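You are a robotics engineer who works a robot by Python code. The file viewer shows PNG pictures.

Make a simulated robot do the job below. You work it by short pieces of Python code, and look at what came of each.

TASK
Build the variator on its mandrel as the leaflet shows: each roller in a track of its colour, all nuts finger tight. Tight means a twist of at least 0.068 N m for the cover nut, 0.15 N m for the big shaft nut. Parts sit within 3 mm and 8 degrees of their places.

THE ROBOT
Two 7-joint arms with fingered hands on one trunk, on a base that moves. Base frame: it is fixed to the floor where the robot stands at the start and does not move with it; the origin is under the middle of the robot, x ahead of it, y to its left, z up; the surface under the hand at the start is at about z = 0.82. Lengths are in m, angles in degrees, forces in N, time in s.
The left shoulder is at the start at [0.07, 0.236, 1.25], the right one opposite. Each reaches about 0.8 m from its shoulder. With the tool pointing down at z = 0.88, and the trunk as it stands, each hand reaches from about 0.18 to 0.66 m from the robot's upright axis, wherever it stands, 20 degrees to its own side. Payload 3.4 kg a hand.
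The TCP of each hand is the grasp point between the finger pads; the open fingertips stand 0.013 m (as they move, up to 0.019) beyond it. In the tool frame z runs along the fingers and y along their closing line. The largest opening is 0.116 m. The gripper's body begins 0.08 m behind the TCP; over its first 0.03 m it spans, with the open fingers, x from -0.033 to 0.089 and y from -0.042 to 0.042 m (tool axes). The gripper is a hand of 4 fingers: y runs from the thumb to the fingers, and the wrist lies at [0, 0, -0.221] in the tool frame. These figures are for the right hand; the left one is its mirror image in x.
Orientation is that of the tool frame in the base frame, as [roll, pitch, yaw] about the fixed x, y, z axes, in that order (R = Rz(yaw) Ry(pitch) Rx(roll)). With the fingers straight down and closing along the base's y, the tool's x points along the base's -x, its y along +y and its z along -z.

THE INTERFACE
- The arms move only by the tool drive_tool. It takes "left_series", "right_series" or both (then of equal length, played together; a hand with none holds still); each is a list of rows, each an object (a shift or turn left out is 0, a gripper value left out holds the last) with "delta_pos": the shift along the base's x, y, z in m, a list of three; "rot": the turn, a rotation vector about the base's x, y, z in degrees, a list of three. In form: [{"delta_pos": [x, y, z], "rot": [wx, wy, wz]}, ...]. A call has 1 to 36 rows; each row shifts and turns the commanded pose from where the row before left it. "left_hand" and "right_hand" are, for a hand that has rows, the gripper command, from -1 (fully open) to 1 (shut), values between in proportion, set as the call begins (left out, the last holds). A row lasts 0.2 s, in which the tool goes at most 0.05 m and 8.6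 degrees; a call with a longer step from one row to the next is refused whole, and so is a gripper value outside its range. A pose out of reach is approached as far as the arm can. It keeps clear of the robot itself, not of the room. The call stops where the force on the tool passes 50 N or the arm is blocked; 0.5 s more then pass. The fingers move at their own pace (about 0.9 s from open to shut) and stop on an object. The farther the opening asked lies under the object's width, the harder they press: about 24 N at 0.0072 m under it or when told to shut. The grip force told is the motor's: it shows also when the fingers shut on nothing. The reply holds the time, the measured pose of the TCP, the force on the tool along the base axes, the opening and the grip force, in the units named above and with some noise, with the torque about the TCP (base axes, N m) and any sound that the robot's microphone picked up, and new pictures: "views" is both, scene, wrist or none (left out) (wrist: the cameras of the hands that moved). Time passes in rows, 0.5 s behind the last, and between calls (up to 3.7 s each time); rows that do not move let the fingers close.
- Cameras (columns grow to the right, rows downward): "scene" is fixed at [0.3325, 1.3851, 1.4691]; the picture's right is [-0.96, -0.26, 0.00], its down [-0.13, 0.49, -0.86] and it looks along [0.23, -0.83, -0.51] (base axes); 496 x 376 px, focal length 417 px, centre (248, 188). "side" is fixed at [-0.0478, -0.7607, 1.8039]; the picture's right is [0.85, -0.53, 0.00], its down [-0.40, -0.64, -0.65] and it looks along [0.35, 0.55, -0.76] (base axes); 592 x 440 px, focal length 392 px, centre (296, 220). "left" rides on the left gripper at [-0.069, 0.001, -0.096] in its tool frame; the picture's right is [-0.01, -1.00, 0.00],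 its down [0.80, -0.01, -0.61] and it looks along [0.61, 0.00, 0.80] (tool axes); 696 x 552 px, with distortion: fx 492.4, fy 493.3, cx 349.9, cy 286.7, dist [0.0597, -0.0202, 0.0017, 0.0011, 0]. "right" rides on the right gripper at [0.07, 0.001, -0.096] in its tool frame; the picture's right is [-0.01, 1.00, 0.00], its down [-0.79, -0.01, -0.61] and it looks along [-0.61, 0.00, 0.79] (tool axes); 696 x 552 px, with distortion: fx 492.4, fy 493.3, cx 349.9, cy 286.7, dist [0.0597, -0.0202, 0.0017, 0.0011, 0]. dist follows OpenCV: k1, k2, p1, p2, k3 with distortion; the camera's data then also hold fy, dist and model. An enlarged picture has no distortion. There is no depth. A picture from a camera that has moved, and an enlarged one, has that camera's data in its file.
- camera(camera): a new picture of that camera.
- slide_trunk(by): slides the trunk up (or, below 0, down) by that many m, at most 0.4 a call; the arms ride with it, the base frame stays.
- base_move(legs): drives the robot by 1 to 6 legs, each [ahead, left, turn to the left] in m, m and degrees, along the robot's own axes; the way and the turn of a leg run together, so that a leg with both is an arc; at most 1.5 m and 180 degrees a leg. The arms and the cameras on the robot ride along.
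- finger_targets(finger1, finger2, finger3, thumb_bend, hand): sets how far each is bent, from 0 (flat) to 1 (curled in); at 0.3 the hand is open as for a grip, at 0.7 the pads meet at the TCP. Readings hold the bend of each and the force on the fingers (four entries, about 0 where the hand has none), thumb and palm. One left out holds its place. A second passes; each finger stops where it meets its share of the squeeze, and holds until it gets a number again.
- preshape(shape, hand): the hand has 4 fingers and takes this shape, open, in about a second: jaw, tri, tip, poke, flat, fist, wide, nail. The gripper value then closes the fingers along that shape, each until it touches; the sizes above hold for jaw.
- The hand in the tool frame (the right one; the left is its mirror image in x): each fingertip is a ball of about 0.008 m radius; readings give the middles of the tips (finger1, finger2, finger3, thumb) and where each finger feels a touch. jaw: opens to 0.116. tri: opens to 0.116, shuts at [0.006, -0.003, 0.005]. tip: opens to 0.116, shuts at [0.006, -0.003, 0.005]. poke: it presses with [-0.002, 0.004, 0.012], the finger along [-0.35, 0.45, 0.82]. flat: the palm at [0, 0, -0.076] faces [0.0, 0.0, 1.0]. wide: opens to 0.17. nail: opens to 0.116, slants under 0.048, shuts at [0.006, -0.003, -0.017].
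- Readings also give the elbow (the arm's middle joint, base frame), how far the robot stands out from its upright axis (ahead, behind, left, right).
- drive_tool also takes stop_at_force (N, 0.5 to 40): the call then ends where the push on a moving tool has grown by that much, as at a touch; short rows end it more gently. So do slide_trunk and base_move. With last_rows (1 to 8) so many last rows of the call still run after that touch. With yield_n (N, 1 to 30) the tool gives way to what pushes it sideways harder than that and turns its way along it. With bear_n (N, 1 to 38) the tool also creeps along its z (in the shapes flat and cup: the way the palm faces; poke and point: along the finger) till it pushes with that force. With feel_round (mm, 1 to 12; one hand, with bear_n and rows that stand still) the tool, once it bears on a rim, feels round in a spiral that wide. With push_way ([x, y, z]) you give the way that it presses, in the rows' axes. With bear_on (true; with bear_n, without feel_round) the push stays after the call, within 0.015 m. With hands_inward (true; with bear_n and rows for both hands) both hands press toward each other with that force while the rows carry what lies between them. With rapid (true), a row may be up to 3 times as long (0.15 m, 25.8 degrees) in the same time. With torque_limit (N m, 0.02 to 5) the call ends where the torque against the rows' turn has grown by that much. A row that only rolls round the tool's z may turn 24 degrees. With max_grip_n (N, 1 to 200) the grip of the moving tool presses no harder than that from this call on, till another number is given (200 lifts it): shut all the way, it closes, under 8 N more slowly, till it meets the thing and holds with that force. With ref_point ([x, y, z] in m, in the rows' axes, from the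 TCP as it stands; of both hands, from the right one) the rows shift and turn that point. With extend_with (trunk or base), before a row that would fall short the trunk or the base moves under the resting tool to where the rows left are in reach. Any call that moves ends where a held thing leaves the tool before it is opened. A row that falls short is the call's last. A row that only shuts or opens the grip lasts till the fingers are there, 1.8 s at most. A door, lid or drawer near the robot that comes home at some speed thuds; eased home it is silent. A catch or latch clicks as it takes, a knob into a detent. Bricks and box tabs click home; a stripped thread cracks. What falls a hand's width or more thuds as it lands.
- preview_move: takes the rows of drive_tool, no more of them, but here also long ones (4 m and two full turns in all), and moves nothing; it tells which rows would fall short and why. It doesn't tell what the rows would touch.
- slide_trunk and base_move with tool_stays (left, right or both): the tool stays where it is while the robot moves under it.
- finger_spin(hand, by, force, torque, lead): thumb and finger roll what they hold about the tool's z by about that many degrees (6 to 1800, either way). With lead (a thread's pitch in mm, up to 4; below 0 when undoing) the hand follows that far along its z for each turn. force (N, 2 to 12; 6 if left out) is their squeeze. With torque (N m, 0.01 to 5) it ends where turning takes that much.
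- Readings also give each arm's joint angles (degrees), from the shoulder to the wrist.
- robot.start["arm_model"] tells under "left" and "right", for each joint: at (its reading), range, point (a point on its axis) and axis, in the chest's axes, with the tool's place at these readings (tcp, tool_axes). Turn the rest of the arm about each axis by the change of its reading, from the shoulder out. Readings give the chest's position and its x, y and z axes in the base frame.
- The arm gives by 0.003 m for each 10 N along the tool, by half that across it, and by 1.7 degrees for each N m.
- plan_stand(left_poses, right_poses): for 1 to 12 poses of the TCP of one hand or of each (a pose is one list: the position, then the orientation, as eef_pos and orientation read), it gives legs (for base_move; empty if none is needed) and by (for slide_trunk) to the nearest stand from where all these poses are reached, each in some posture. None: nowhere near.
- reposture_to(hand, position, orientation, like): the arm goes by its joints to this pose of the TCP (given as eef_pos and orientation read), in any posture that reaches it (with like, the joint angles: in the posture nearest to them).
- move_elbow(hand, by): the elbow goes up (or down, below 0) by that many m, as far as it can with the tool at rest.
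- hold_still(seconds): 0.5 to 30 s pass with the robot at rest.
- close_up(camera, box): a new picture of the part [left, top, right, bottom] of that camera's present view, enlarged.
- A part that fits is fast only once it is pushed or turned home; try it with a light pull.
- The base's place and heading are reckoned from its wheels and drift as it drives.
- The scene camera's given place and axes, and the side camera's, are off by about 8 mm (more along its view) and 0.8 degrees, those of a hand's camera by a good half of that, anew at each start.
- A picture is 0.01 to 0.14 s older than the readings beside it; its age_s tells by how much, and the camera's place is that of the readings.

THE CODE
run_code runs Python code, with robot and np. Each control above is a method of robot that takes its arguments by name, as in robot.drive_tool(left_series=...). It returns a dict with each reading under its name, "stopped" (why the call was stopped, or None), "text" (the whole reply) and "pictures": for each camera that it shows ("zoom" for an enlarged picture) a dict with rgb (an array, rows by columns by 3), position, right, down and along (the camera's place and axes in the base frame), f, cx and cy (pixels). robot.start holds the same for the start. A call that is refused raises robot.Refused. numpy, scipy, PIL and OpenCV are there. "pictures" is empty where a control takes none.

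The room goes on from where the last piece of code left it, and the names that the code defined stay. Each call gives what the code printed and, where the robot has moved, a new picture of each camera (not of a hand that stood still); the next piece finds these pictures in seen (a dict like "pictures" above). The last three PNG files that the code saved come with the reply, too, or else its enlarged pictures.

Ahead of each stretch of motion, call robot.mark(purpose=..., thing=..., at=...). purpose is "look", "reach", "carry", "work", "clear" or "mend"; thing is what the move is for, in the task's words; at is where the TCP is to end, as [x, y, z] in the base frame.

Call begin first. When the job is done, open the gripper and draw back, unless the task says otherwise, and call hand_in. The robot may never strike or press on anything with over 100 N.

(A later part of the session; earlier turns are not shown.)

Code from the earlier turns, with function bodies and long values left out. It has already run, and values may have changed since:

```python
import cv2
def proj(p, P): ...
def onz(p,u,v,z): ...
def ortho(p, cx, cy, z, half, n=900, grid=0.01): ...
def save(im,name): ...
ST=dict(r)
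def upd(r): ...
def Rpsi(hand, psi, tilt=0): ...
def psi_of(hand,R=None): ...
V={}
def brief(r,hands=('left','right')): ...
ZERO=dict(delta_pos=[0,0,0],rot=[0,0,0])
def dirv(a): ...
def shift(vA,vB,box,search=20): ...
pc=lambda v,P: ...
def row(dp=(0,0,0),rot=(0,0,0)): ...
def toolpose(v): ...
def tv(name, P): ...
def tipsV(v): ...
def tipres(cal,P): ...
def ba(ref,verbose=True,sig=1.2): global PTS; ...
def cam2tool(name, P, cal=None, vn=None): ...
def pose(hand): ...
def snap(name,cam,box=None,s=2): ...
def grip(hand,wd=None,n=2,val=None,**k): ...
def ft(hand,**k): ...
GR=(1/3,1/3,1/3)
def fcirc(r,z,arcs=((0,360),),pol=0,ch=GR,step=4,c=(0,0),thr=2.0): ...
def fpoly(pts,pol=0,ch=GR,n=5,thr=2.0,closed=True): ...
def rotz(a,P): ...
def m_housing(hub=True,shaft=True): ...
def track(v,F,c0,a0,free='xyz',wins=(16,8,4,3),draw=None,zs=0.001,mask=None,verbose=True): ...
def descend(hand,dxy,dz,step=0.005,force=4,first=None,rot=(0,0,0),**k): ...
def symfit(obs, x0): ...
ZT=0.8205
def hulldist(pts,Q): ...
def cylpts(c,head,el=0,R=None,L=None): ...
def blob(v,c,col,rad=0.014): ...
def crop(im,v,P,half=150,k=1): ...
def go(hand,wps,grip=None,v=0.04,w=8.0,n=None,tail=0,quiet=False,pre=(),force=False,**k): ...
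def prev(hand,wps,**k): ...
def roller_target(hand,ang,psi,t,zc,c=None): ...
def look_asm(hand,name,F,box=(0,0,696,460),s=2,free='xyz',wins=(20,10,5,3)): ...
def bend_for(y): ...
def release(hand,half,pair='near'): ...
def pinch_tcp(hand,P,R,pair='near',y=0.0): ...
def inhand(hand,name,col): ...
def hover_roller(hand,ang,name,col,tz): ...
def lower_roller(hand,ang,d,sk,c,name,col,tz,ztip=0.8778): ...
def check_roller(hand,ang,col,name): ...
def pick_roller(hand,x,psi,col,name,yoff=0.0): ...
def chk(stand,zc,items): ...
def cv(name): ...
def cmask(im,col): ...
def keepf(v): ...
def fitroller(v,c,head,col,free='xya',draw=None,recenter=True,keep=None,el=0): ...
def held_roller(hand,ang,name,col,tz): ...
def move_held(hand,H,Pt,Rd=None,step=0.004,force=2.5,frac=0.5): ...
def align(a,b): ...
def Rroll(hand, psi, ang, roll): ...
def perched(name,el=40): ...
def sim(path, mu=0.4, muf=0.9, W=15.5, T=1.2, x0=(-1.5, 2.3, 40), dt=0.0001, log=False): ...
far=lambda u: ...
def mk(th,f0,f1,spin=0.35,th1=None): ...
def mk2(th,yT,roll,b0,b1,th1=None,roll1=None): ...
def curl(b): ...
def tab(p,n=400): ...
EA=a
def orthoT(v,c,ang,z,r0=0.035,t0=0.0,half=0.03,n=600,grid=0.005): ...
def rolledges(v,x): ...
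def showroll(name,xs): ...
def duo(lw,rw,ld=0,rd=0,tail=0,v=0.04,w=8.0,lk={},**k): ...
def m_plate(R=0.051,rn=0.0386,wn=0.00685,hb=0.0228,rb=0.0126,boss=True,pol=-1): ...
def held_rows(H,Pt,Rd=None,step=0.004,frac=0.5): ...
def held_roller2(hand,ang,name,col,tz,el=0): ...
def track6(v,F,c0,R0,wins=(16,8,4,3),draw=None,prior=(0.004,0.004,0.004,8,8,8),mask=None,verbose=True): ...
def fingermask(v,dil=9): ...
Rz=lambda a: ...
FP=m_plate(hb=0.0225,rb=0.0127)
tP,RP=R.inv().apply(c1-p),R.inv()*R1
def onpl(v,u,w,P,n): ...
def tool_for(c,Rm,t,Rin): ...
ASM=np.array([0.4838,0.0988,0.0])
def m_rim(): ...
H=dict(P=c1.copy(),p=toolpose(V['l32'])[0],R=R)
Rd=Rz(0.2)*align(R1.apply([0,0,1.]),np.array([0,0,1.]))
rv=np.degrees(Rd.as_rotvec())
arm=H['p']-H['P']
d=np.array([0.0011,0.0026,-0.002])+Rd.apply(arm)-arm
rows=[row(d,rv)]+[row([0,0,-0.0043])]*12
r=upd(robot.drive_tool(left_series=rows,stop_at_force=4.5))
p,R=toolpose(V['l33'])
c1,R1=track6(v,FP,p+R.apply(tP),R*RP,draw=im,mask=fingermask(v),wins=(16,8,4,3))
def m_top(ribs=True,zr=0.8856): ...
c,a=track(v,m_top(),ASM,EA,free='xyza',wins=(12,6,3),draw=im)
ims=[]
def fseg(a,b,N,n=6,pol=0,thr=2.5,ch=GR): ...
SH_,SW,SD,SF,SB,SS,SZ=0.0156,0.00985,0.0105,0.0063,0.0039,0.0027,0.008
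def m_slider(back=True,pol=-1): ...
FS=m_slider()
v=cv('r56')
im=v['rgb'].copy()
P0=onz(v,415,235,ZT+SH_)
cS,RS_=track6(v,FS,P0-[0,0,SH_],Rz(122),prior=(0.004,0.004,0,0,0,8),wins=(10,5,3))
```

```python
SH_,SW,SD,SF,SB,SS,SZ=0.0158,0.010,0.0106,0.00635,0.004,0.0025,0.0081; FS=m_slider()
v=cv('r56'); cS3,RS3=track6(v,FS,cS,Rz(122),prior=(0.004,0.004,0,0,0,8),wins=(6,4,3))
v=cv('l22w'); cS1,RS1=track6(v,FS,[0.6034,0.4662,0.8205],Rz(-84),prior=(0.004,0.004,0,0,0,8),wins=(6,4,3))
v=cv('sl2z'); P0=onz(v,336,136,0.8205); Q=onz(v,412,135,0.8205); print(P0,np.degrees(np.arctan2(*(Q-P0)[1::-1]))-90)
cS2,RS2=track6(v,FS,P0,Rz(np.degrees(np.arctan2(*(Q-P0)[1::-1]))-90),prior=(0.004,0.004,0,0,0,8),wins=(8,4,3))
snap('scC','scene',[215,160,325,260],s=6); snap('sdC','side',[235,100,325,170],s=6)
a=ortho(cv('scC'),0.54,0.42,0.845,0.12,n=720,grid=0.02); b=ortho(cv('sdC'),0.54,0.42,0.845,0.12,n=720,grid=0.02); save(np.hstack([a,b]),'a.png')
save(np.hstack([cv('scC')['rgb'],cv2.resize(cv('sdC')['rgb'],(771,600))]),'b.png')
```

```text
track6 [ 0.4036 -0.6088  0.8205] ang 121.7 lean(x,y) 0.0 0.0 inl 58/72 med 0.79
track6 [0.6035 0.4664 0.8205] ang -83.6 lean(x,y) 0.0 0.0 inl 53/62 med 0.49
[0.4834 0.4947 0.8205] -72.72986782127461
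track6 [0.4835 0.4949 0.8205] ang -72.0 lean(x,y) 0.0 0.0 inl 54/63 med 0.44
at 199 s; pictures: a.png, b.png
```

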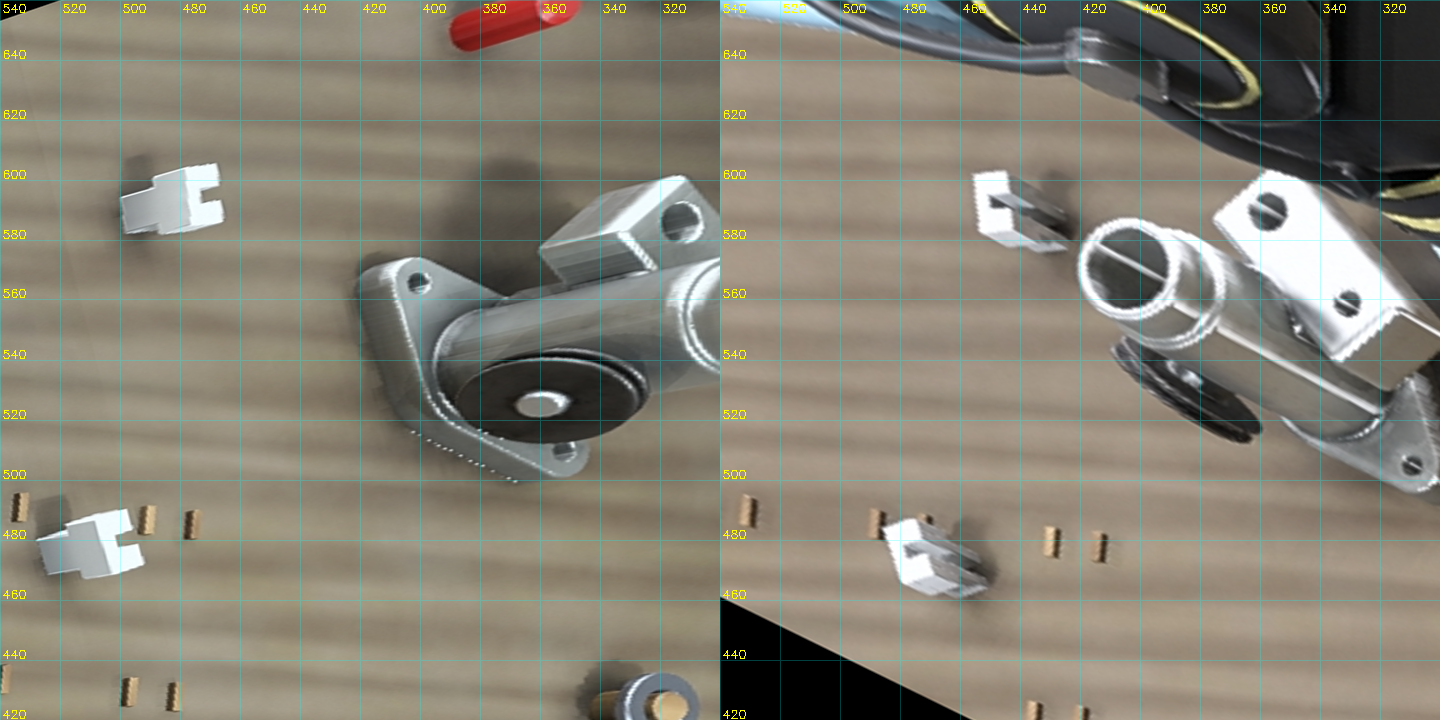

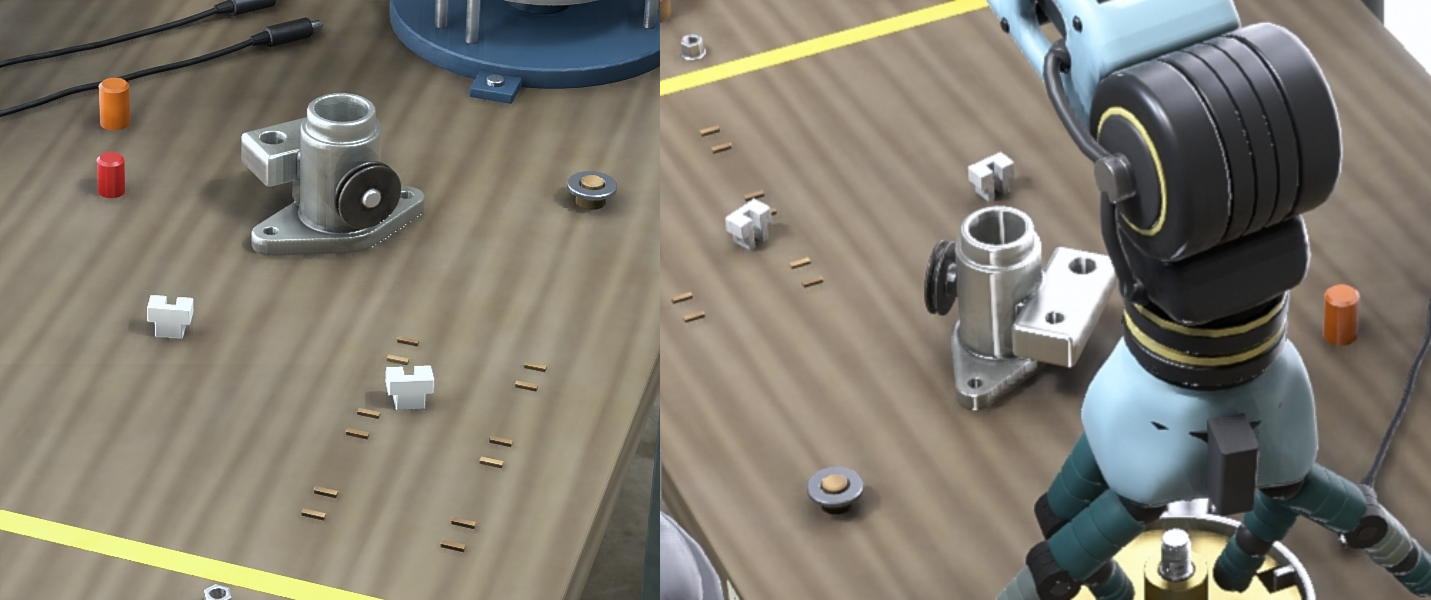

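```python
def slider_tcp(hand,c,Rm,dz=0.0,y=0.0,xb=0.004,zb=0.0022):
    a=np.degrees(np.arctan2(*Rm.apply([1,0,0])[1::-1])); R=Rpsi(hand,a)
    return pinch_tcp(hand,c+Rm.apply([xb,0,SH_-zb])+[0,0,dz],R,y=y),R
for ang in (EA-60,EA+180):
    T,R=slider_tcp('left',ASM+0.0392*dirv(ang)+[0,0,0.875],Rz(ang)); print(ang,T); prev('left',[(T+[0,0,0.06],R),(T,R)])
G3,R3=slider_tcp('right',cS3,RS3); G1,R1_=slider_tcp('left',cS1,RS1)
robot.mark(purpose='reach',thing='slider',at=[round(float(q),3) for q in G3])
ft('right',finger1=0.612,thumb_bend=0.612)
p,R=pose('left')
lw=[(p+[0,0.002,0.025],None),(p+[0.012,0.035,0.058],Rpsi('left',256)),((0.585,0.33,0.975),Rpsi('left',270)),(G1+[0,0.0,0.08],R1_),(G1+[0,0,0.035],R1_)]
rw=[(G3+[0,0,0.022],R3),(G3+[0,0,0.007],R3)]
duo(lw,rw,tail=1)
def see_slider(hand,name,c0,R0,box=(232,92,464,276),prior=(0.004,0.004,0,0,0,8),wins=(20,10,5,3),F=None):
    snap(name,hand,list(box),s=3); v=cv(name); im=v['rgb'].copy()
    c,Rm=track6(v,F or FS,c0,R0,prior=prior,wins=wins,draw=im,mask=fingermask(v,5)); p,R=toolpose(V[name]); T=np.array(ST[hand+'_fingertips'])
    t=R.inv().apply(c+Rm.apply([0.004,0,SH_-0.0022])-p); print('pinch point in tool',(t*1000).round(1),'tips mid',((T[0]+T[3])/2*1000).round(1),'skew %.1f'%((np.degrees(np.arctan2(*Rm.apply([1,0,0])[1::-1]))-psi_of(hand,R)+180)%360-180))
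    return c,Rm,im,t
cS3,RS3,im,t3=see_slider('right','r57',cS3,RS3); cS1,RS1,im2,t1=see_slider('left','l34',cS1,RS1,box=(232,46,464,230),wins=(30,15,8,3)); save(np.hstack([im,im2]),'a.png')
```

```text
-5.627851298258335 [0.5457 0.0927 0.8936]
16 rows: every row is in reach
234.37214870174165 [0.4476 0.0482 0.8936]
6 rows: every row is in reach
right [0.3943, -0.5912, 0.8777] [-179.8, -0.1, -57.0] psi 123.0 F [0.6, 0.2, 0.0] M [0.01, 0.01, -0.01] w 0.0273 gf 0.1 q [75.2, 77.8, -102.0, 67.9, -82.5, 64.0, -54.6]
[[0.019, 0.0205, 0.0044], [-0.0191, 0.092, -0.0117], [-0.0187, -0.0921, -0.0115], [0.0183, -0.021, 0.005]] [0.0, 0.1, 0.0, 0.0, 0.0, 0.0] [0.61, 0.0, 0.0, 0.61]
left [0.6049, 0.4416, 0.8725] [-179.9, 0.1, -83.5] psi -83.5 F [-1.7, -0.2, 0.1] M [-0.01, 0.02, 0.01] w 0.0336 gf 0.1 q [74.5, 75.2, -99.5, 84.1, -91.7, 65.0, 26.4]
right [0.3907, -0.5931, 0.8452] [-179.9, 0.1, -58.0] psi 122.0 F [-0.3, -0.3, 0.5] M [0.02, 0.0, 0.0] w 0.0273 gf 0.0 q [71.3, 74.7, -103.0, 63.4, -79.5, 60.0, -55.9]
  > left joints allow a turn about the tool's z of: [190.0, -140.0]
  > right joints allow a turn about the tool's z of: [220.0, -110.0]
track6 [ 0.4036 -0.6101  0.8205] ang 121.3 lean(x,y) 0.0 0.0 inl 49/68 med 1.06
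pinch point in tool [19.2 -0.9 10.8] tips mid [18.6 -0.3  4.7] skew -0.7
track6 [0.6036 0.4689 0.8205] ang -83.8 lean(x,y) 0.0 0.0 inl 17/19 med 0.30
pinch point in tool [-23.   -0.7  38.1] tips mid [-19.5   0.2   5.1] skew -0.3
at 204 s; pictures: scene, right, left, side, a.png
```

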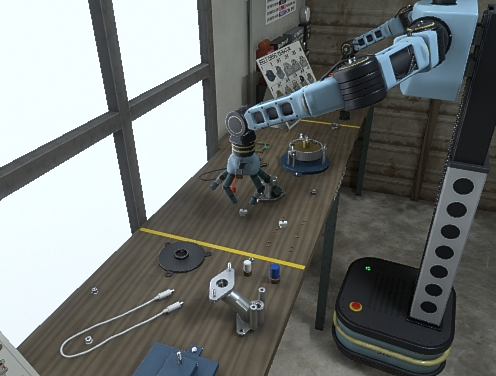

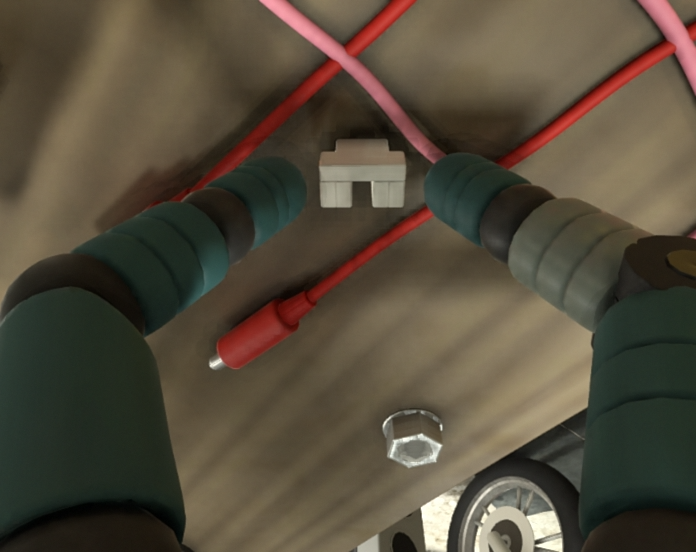

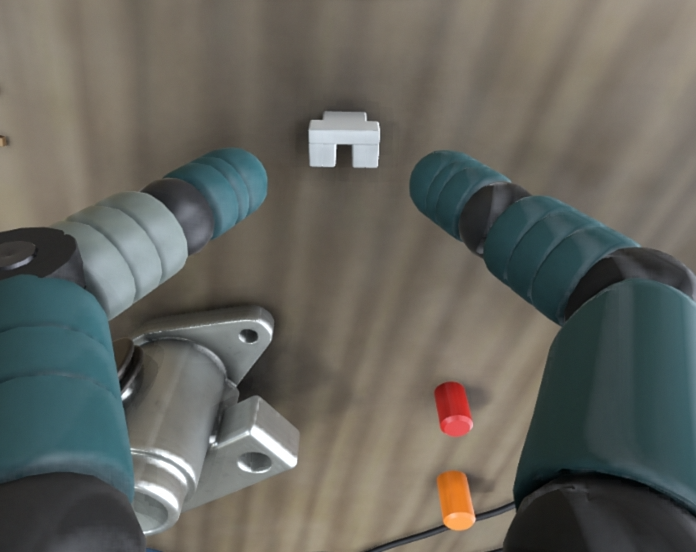

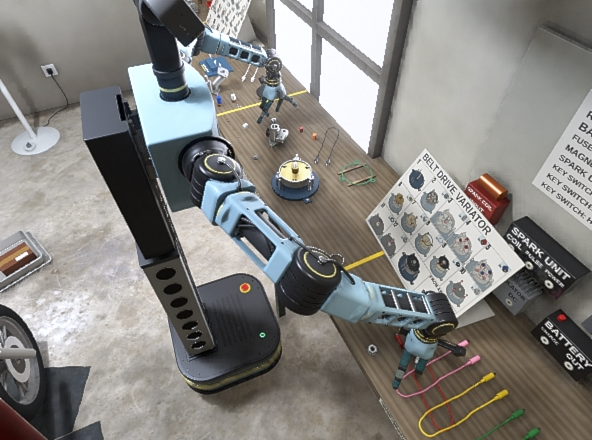

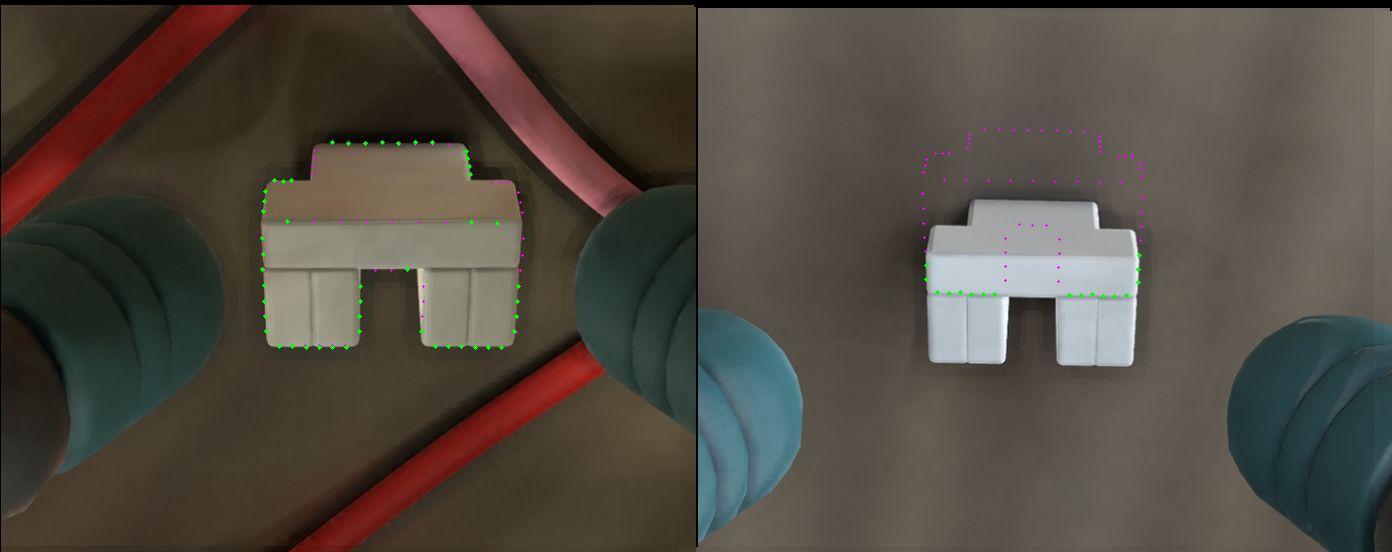

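```python
def init_slider(v,c0,R0):
    g=v['rgb'].astype(float).min(2); q=proj(v,np.array([c0+R0.apply([0.005,0,SH_])]))[0]
    m=(g>0.5*(np.percentile(g,99.5)+np.median(g))).astype(np.uint8); m=cv2.morphologyEx(m,cv2.MORPH_CLOSE,np.ones((5,5),np.uint8))
    n,lab,st,ce=cv2.connectedComponentsWithStats(m); k=min([i for i in range(1,n) if st[i,4]>3000],key=lambda i:np.hypot(*(ce[i]-q)))
    P=onz(v,st[k,0]+st[k,2]/2,st[k,1]+st[k,3]-1,c0[2]+SH_); return P-R0.apply([SD,0,SH_])
v=cv('l34'); im=v['rgb'].copy(); cS1,RS1=track6(v,FS,init_slider(v,cS1,RS1),RS1,prior=(0.004,0.004,0,0,0,8),wins=(10,5,3),draw=im); save(im,'a.png')
G1,R1_=slider_tcp('left',cS1,RS1); print(G1,pose('left')[0],toolpose(V['l34'])[0])
```

```text
track6 [0.6044 0.462  0.8205] ang -83.7 lean(x,y) 0.0 0.0 inl 62/74 med 0.74
[0.6069 0.4392 0.8391] [0.6057 0.4421 0.8728] [0.6059 0.442  0.8722]
at 204 s; pictures: a.png
```

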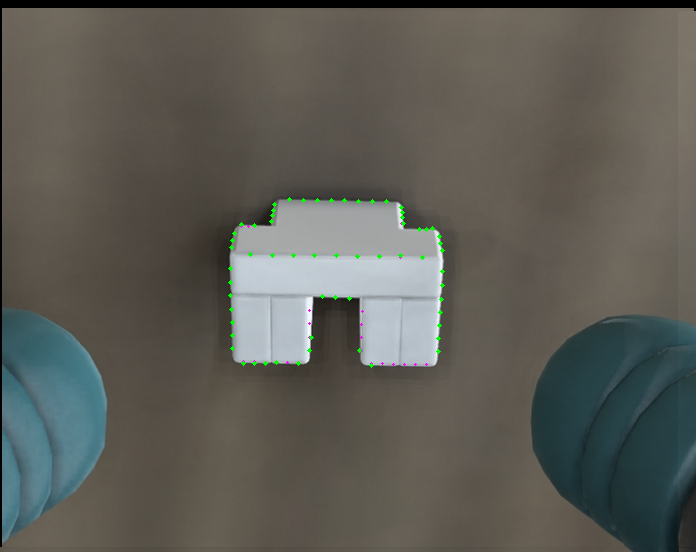

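```python
p,R=pose('right'); d=R.apply([0.0003,-0.0006,0])
rr=[row(d,(0,0,-0.6)),ZERO,ZERO,ZERO,row([0,0,-0.002]),row([0,0,-0.002]),row([0,0,-0.0021])]
pl=toolpose(V['l34'])[0]; D=G1-pl; lr=[row([D[0]/2,D[1]/2,D[2]/7],(0,0,-0.1))]*2+[row([0,0,D[2]/7])]*5
r=upd(robot.drive_tool(right_series=rr+[ZERO],left_series=lr+[ZERO],stop_at_force=2.5)); brief(r,('left','right')); print(r['right_finger forces'],r['right_fingertips'])
cS3,RS3,im,t3=see_slider('right','r58',cS3,RS3); cS1,RS1,im2,t1=see_slider('left','l35',cS1,RS1); save(np.hstack([im,im2]),'a.png')
```

```text
left [0.6057, 0.4403, 0.8407] [-179.9, 0.1, -83.5] psi -83.5 F [0.0, 0.5, 0.2] M [-0.03, 0.03, 0.03] w 0.0336 gf 0.0 q [74.5, 71.6, -105.0, 80.0, -89.9, 59.7, 25.9]
right [0.3922, -0.5937, 0.8404] [-179.9, 0.1, -59.1] psi 120.9 F [-0.7, 0.0, 0.2] M [0.0, 0.0, 0.01] w 0.0273 gf 0.1 q [70.6, 73.9, -103.0, 62.1, -78.9, 59.5, -55.4]
  > left joints allow a turn about the tool's z of: [190.0, -140.0]
  > right joints allow a turn about the tool's z of: [220.0, -110.0]
[0.0, 0.0, 0.0, 0.1, 0.1, 0.0] [[0.019, 0.0205, 0.0044], [-0.0191, 0.092, -0.0117], [-0.0187, -0.0921, -0.0115], [0.0183, -0.021, 0.005]]
track6 [ 0.4039 -0.6091  0.8205] ang 121.1 lean(x,y) 0.0 0.0 inl 50/69 med 0.85
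pinch point in tool [17.8 -1.3  6.2] tips mid [18.6 -0.3  4.7] skew 0.3
track6 [0.6038 0.4632 0.8205] ang -83.7 lean(x,y) 0.0 0.0 inl 63/72 med 0.76
pinch point in tool [-18.9   0.5   6.7] tips mid [-19.5   0.2   5.1] skew -0.3
at 206 s; pictures: scene, right, left, side, a.png
```

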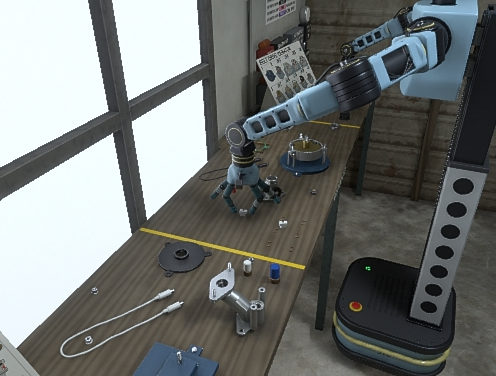

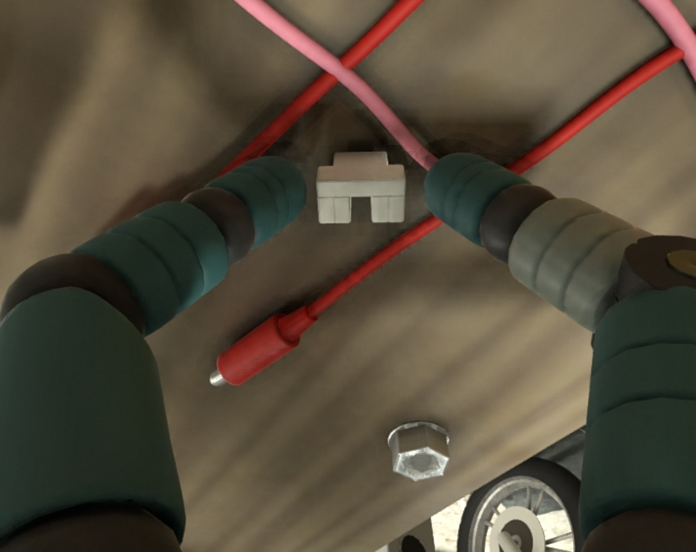

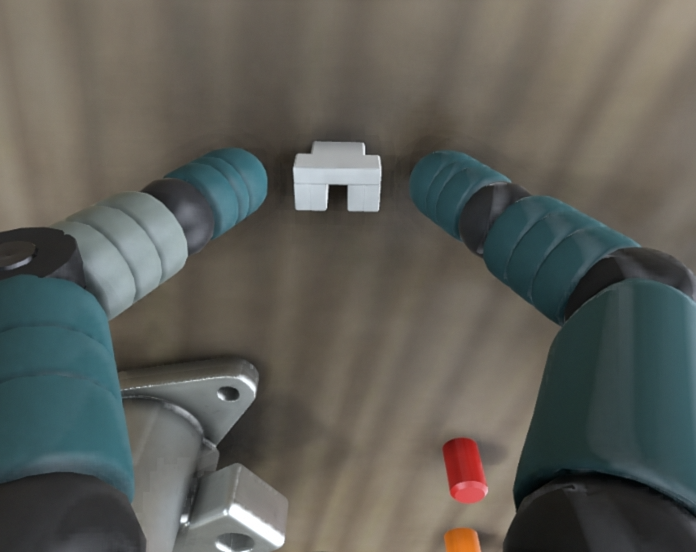

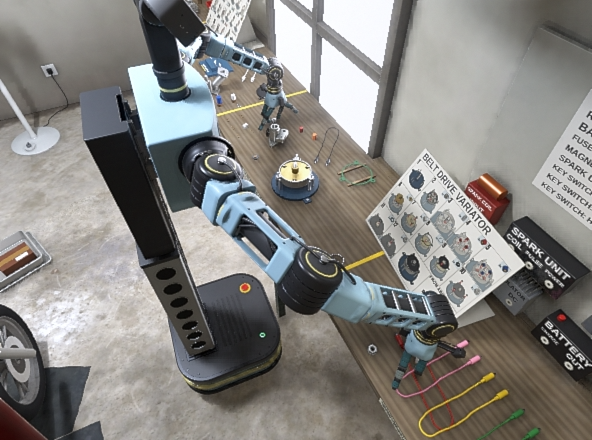

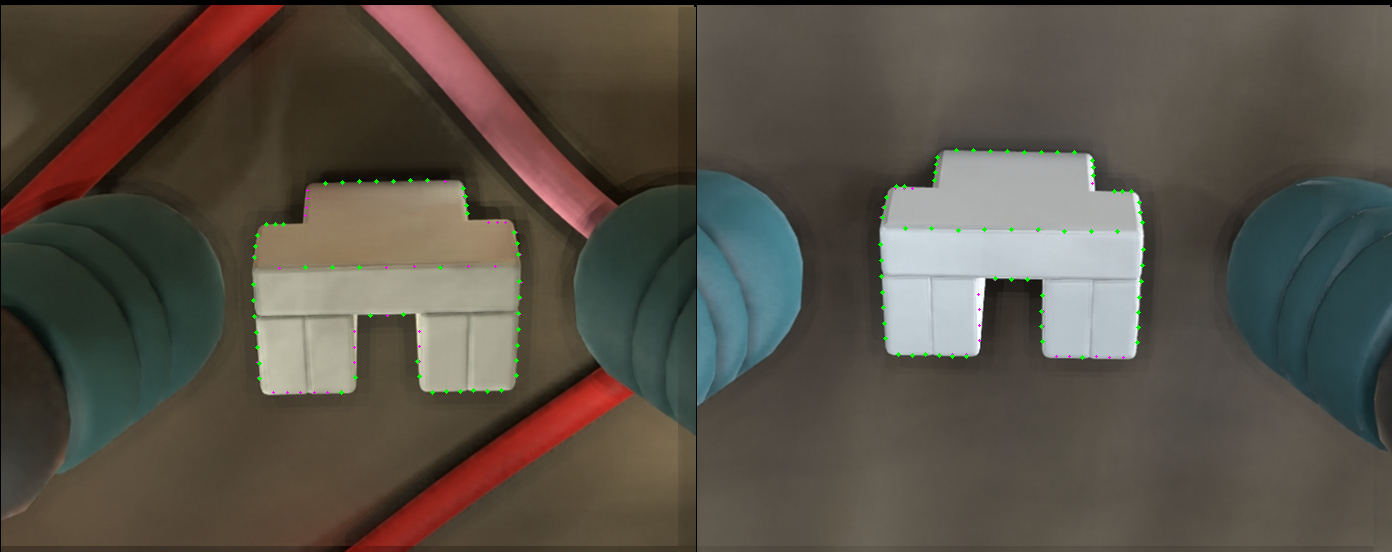

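```python
p,R=pose('right'); pl,Rl=pose('left')
r=upd(robot.drive_tool(right_series=[row(R.apply([-0.0008,-0.001,0.0017])),ZERO],left_series=[row(Rl.apply([0.0003,0.0003,0.0018])),ZERO])); brief(r,('left','right')); print(r['right_finger forces'],r['right_fingertips'])
cS3,RS3,im,t3=see_slider('right','r59',cS3,RS3); cS1,RS1,im2,t1=see_slider('left','l36',cS1,RS1); save(np.hstack([im,im2]),'a.png')
```

```text
left [0.6063, 0.4408, 0.8377] [-179.9, 0.1, -83.5] psi -83.5 F [0.1, 0.4, -1.1] M [-0.03, 0.01, 0.02] w 0.0336 gf 0.0 q [74.3, 71.4, -105.0, 79.9, -89.9, 59.4, 26.0]
right [0.391, -0.5922, 0.8381] [-179.9, 0.1, -59.1] psi 120.9 F [0.7, -0.6, 0.3] M [-0.01, 0.02, 0.02] w 0.0273 gf 0.2 q [70.4, 73.8, -103.1, 62.3, -79.0, 59.2, -55.1]
  > left joints allow a turn about the tool's z of: [190.0, -140.0]
  > right joints allow a turn about the tool's z of: [220.0, -110.0]
[0.0, 0.0, 0.0, 0.0, 0.0, 0.0] [[0.019, 0.0205, 0.0044], [-0.0191, 0.092, -0.0117], [-0.0187, -0.0921, -0.0115], [0.0183, -0.021, 0.005]]
track6 [ 0.4033 -0.6094  0.8205] ang 121.2 lean(x,y) 0.0 0.0 inl 49/68 med 0.81
pinch point in tool [19.4 -0.3  3.9] tips mid [18.6 -0.3  4.7] skew 0.3
track6 [0.6042 0.4641 0.8205] ang -84.1 lean(x,y) 0.0 0.0 inl 55/70 med 0.57
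pinch point in tool [-19.4   0.2   4.2] tips mid [-19.5   0.2   5.1] skew -0.6
at 207 s; pictures: scene, side, a.png
```

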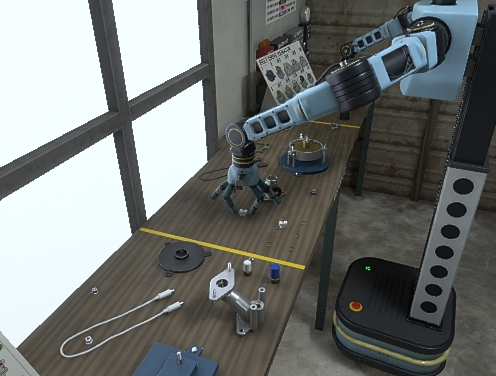

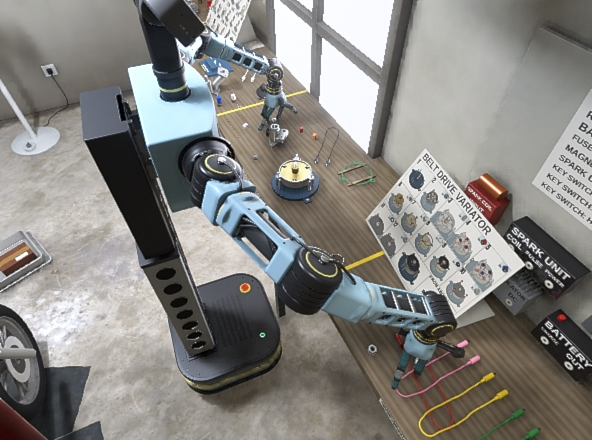

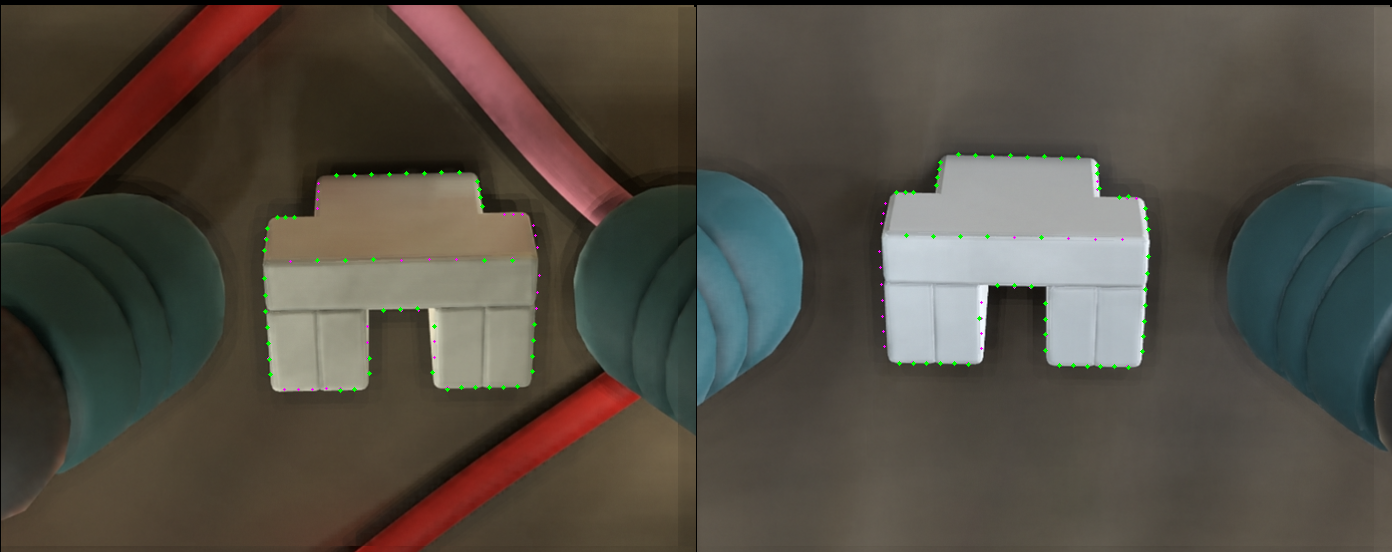

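```python
ft('right',finger1=0.657,thumb_bend=0.651); ft('left',finger1=0.655,thumb_bend=0.655)
PR6=(0.003,0.003,0.001,6,6,6)
cS3,RS3,im,t3=see_slider('right','r60',cS3,RS3,prior=PR6,wins=(12,6,3)); cS1,RS1,im2,t1=see_slider('left','l37',cS1,RS1,prior=PR6,wins=(12,6,3)); save(np.hstack([im,im2]),'a.png')
```

```text
right [0.3911, -0.5923, 0.8381] [-179.9, 0.1, -59.1] psi 120.9 F [-0.6, 0.0, -0.4] M [-0.01, 0.03, 0.02] w 0.0168 gf 5.0 q [70.4, 73.8, -103.1, 62.3, -79.0, 59.2, -55.1]
  > right_touch: [[0.019, 0.0094, 0.0048], -, -, [0.0193, -0.0098, 0.0054]]
[[0.0187, 0.0156, 0.005], [-0.0191, 0.092, -0.0117], [-0.0187, -0.0921, -0.0115], [0.0192, -0.0163, 0.0047]] [5.4, 0.0, 0.0, 0.1, 5.2, 0.0] [0.64, 0.0, 0.0, 0.65]
left [0.6064, 0.441, 0.8376] [-179.9, 0.1, -83.5] psi -83.5 F [0.0, 1.1, -0.4] M [-0.02, -0.01, -0.02] w 0.0168 gf 5.1 q [74.3, 71.4, -105.0, 79.8, -89.9, 59.4, 26.0]
  > left_touch: [[-0.0196, 0.011, 0.005], -, -, [-0.0192, -0.0087, 0.0041]]
  > right_touch: [[0.0187, 0.0097, 0.005], -, -, [0.0183, -0.0096, 0.0058]]
[[-0.0194, 0.0161, 0.0047], [0.0194, 0.0923, -0.0104], [0.0194, -0.0919, -0.0116], [-0.0189, -0.0147, 0.0035]] [5.2, 0.0, 0.1, 0.1, 5.2, 0.0] [0.64, 0.0, 0.01, 0.64]
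track6 [ 0.4034 -0.6094  0.8204] ang 121.4 lean(x,y) -0.7 0.6 inl 34/54 med 0.54
pinch point in tool [19.1 -0.3  4.1] tips mid [18.3 -0.3  5.2] skew 0.5
track6 [0.6047 0.4645 0.8214] ang -83.7 lean(x,y) -2.9 0.2 inl 53/54 med 0.33
pinch point in tool [-19.6   0.4   3.1] tips mid [-19.2   0.7   4.1] skew -0.2
at 209 s; pictures: scene, right, left, side, a.png
```

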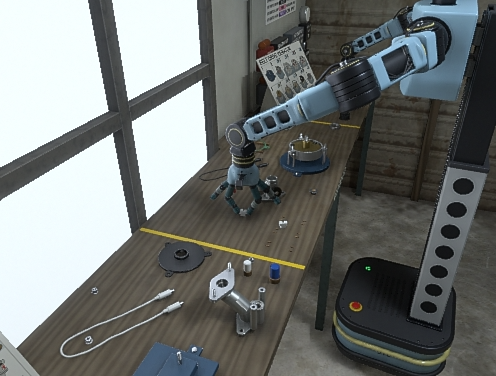

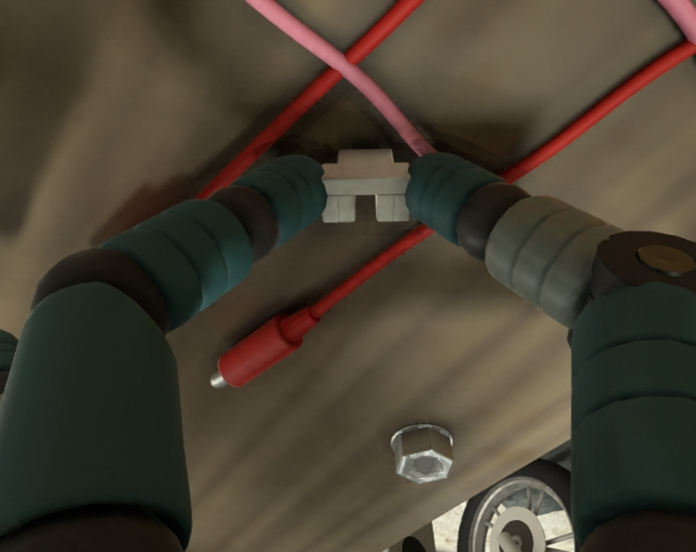

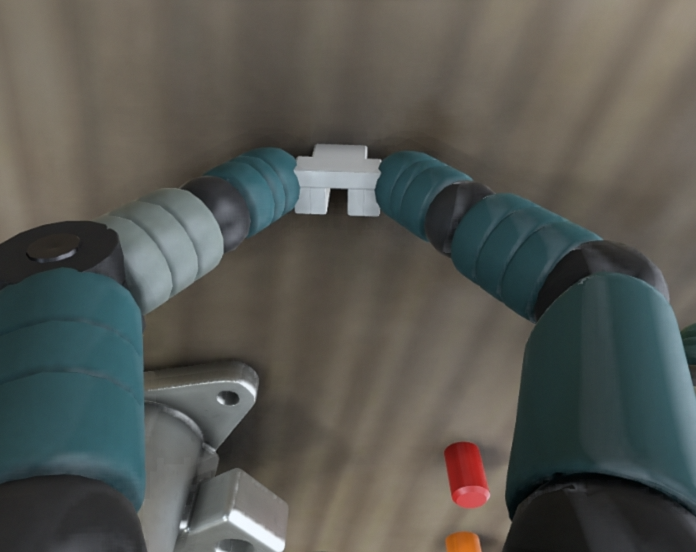

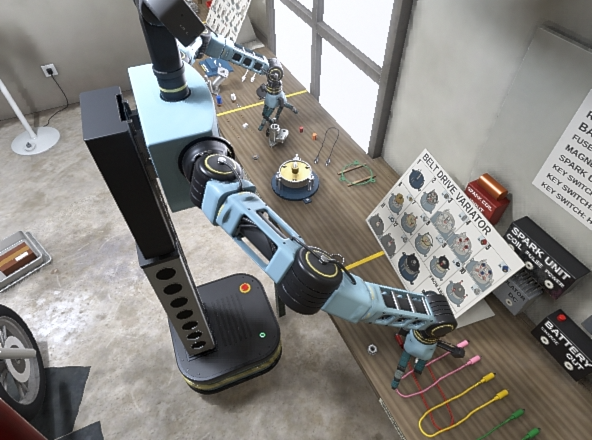

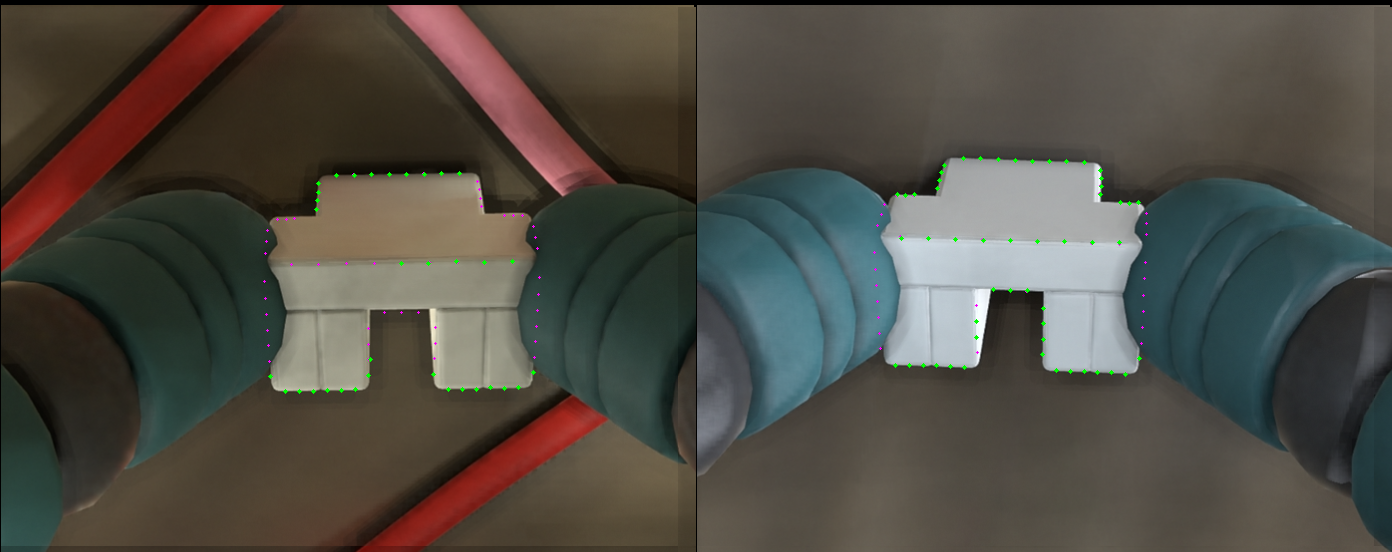

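```python
def in_tool(name,c,Rm):
    p,R=toolpose(V[name]); return R.inv().apply(c-p),R.inv()*Rm
IN={'right':in_tool('r60',cS3,RS3),'left':in_tool('l37',cS1,RS1)}
RSL=0.0394; ZP=0.8797
AL=EA+180-0.2
TL,RL_=tool_for(ASM+RSL*dirv(AL)+[0,0,0.8905],Rz(AL),*IN['left']); print(TL,RL_.as_euler('xyz',degrees=True))
robot.mark(purpose='carry',thing='slider',at=[round(float(q),3) for q in TL-[0,0,0.014]])
p,R=pose('right'); pl,Rl=pose('left')
rw=[(p+[0,0,0.035],None),(p+[0.003,0.06,0.105],None),((0.425,-0.23,0.97),Rpsi('right',117))]
lw=[(pl+[0,0,0.035],None),(pl+[-0.006,-0.018,0.105],None),((0.52,0.2,0.985),Rpsi('left',251)),(TL+[0.006,0.012,0.055],RL_),(TL+[0,0,0.028],RL_),(TL,RL_)]
duo(lw,rw,tail=1,v=0.043)
def see_place(hand,name,ang,plateang=None):
    snap(name,hand,[0,0,696,460],s=2); v=cv(name); iw=v['rgb'].copy(); mk=fingermask(v,15)
    c,a=track(v,m_top(),ASM,EA,free='xyza',wins=(20,10,5,3),draw=iw,mask=mk)
    snap(name+'z',hand,[232,46,464,276],s=3); v=cv(name+'z'); im=v['rgb'].copy(); p,R=toolpose(V[name+'z']); mk=fingermask(v,5)
    cs,Rs=track6(v,FS,p+R.apply(IN[hand][0]),R*IN[hand][1],prior=(0.003,0.003,0.0005,5,5,5),wins=(12,6,3),draw=im,mask=mk); IN[hand]=in_tool(name+'z',cs,Rs)
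    print('slider foot in rib frame',rotz(-(ang-EA+a),cs-c).round(4),'tips',rotz(-ang,tipsV(V[name+'z'])-c)[[0,3]].round(4).tolist())
    save(np.hstack([cv2.resize(iw,None,fx=0.75,fy=0.75,interpolation=cv2.INTER_AREA),im]),'a.png')
    save(np.hstack([orthoT(v,c,ang-EA+a,ZP,r0=0.044,half=0.016,n=640,grid=0.002),orthoT(v,c,ang-EA+a,cs[2]-c[2],r0=0.044,half=0.016,n=640,grid=0.002)]),'b.png')
    return dict(P=cs,Rm=Rs,c=c,a=ang-EA+a,p=p,R=R)
H=see_place('left','l38',EA+180)
```

```text
[0.4474 0.0473 0.907 ] [ 177.318     0.4652 -125.6573]
left [0.4447, 0.0458, 0.9069] [177.3, 0.2, -125.8] psi -125.8 F [0.1, 0.0, -0.1] M [-0.03, -0.01, 0.01] w 0.0166 gf 4.9 q [81.3, 29.1, -103.4, 113.7, -102.2, 78.6, 61.1]
right [0.4252, -0.23, 0.9707] [179.9, -0.3, -62.6] psi 117.4 F [-0.2, 1.1, 0.0] M [-0.01, -0.02, -0.01] w 0.0164 gf 5.3 q [85.6, 63.9, -96.1, 125.3, -97.8, 83.1, 24.4]
  > left_touch: [[-0.0192, 0.0106, 0.0046], -, -, [-0.0188, -0.0091, 0.0041]]
  > right_touch: [[0.0195, 0.0099, 0.0056], -, -, [0.0172, -0.0105, 0.0053]]
  > left joints allow a turn about the tool's z of: [230.0, -110.0]
  > right joints allow a turn about the tool's z of: [150.0, -190.0]
track [ 0.4839  0.0976  0.0006 53.4146] inl 15/17 med 0.15
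track6 [0.4585 0.0652 0.8914] ang -125.9 lean(x,y) -0.0 0.4 inl 43/49 med 0.30
slider foot in rib frame [ 0.0412 -0.001   0.8908] tips [[0.0454, -0.0179, 0.9036], [0.0457, 0.0135, 0.9032]]
at 213 s; pictures: scene, right, left, side, a.png, b.png
```

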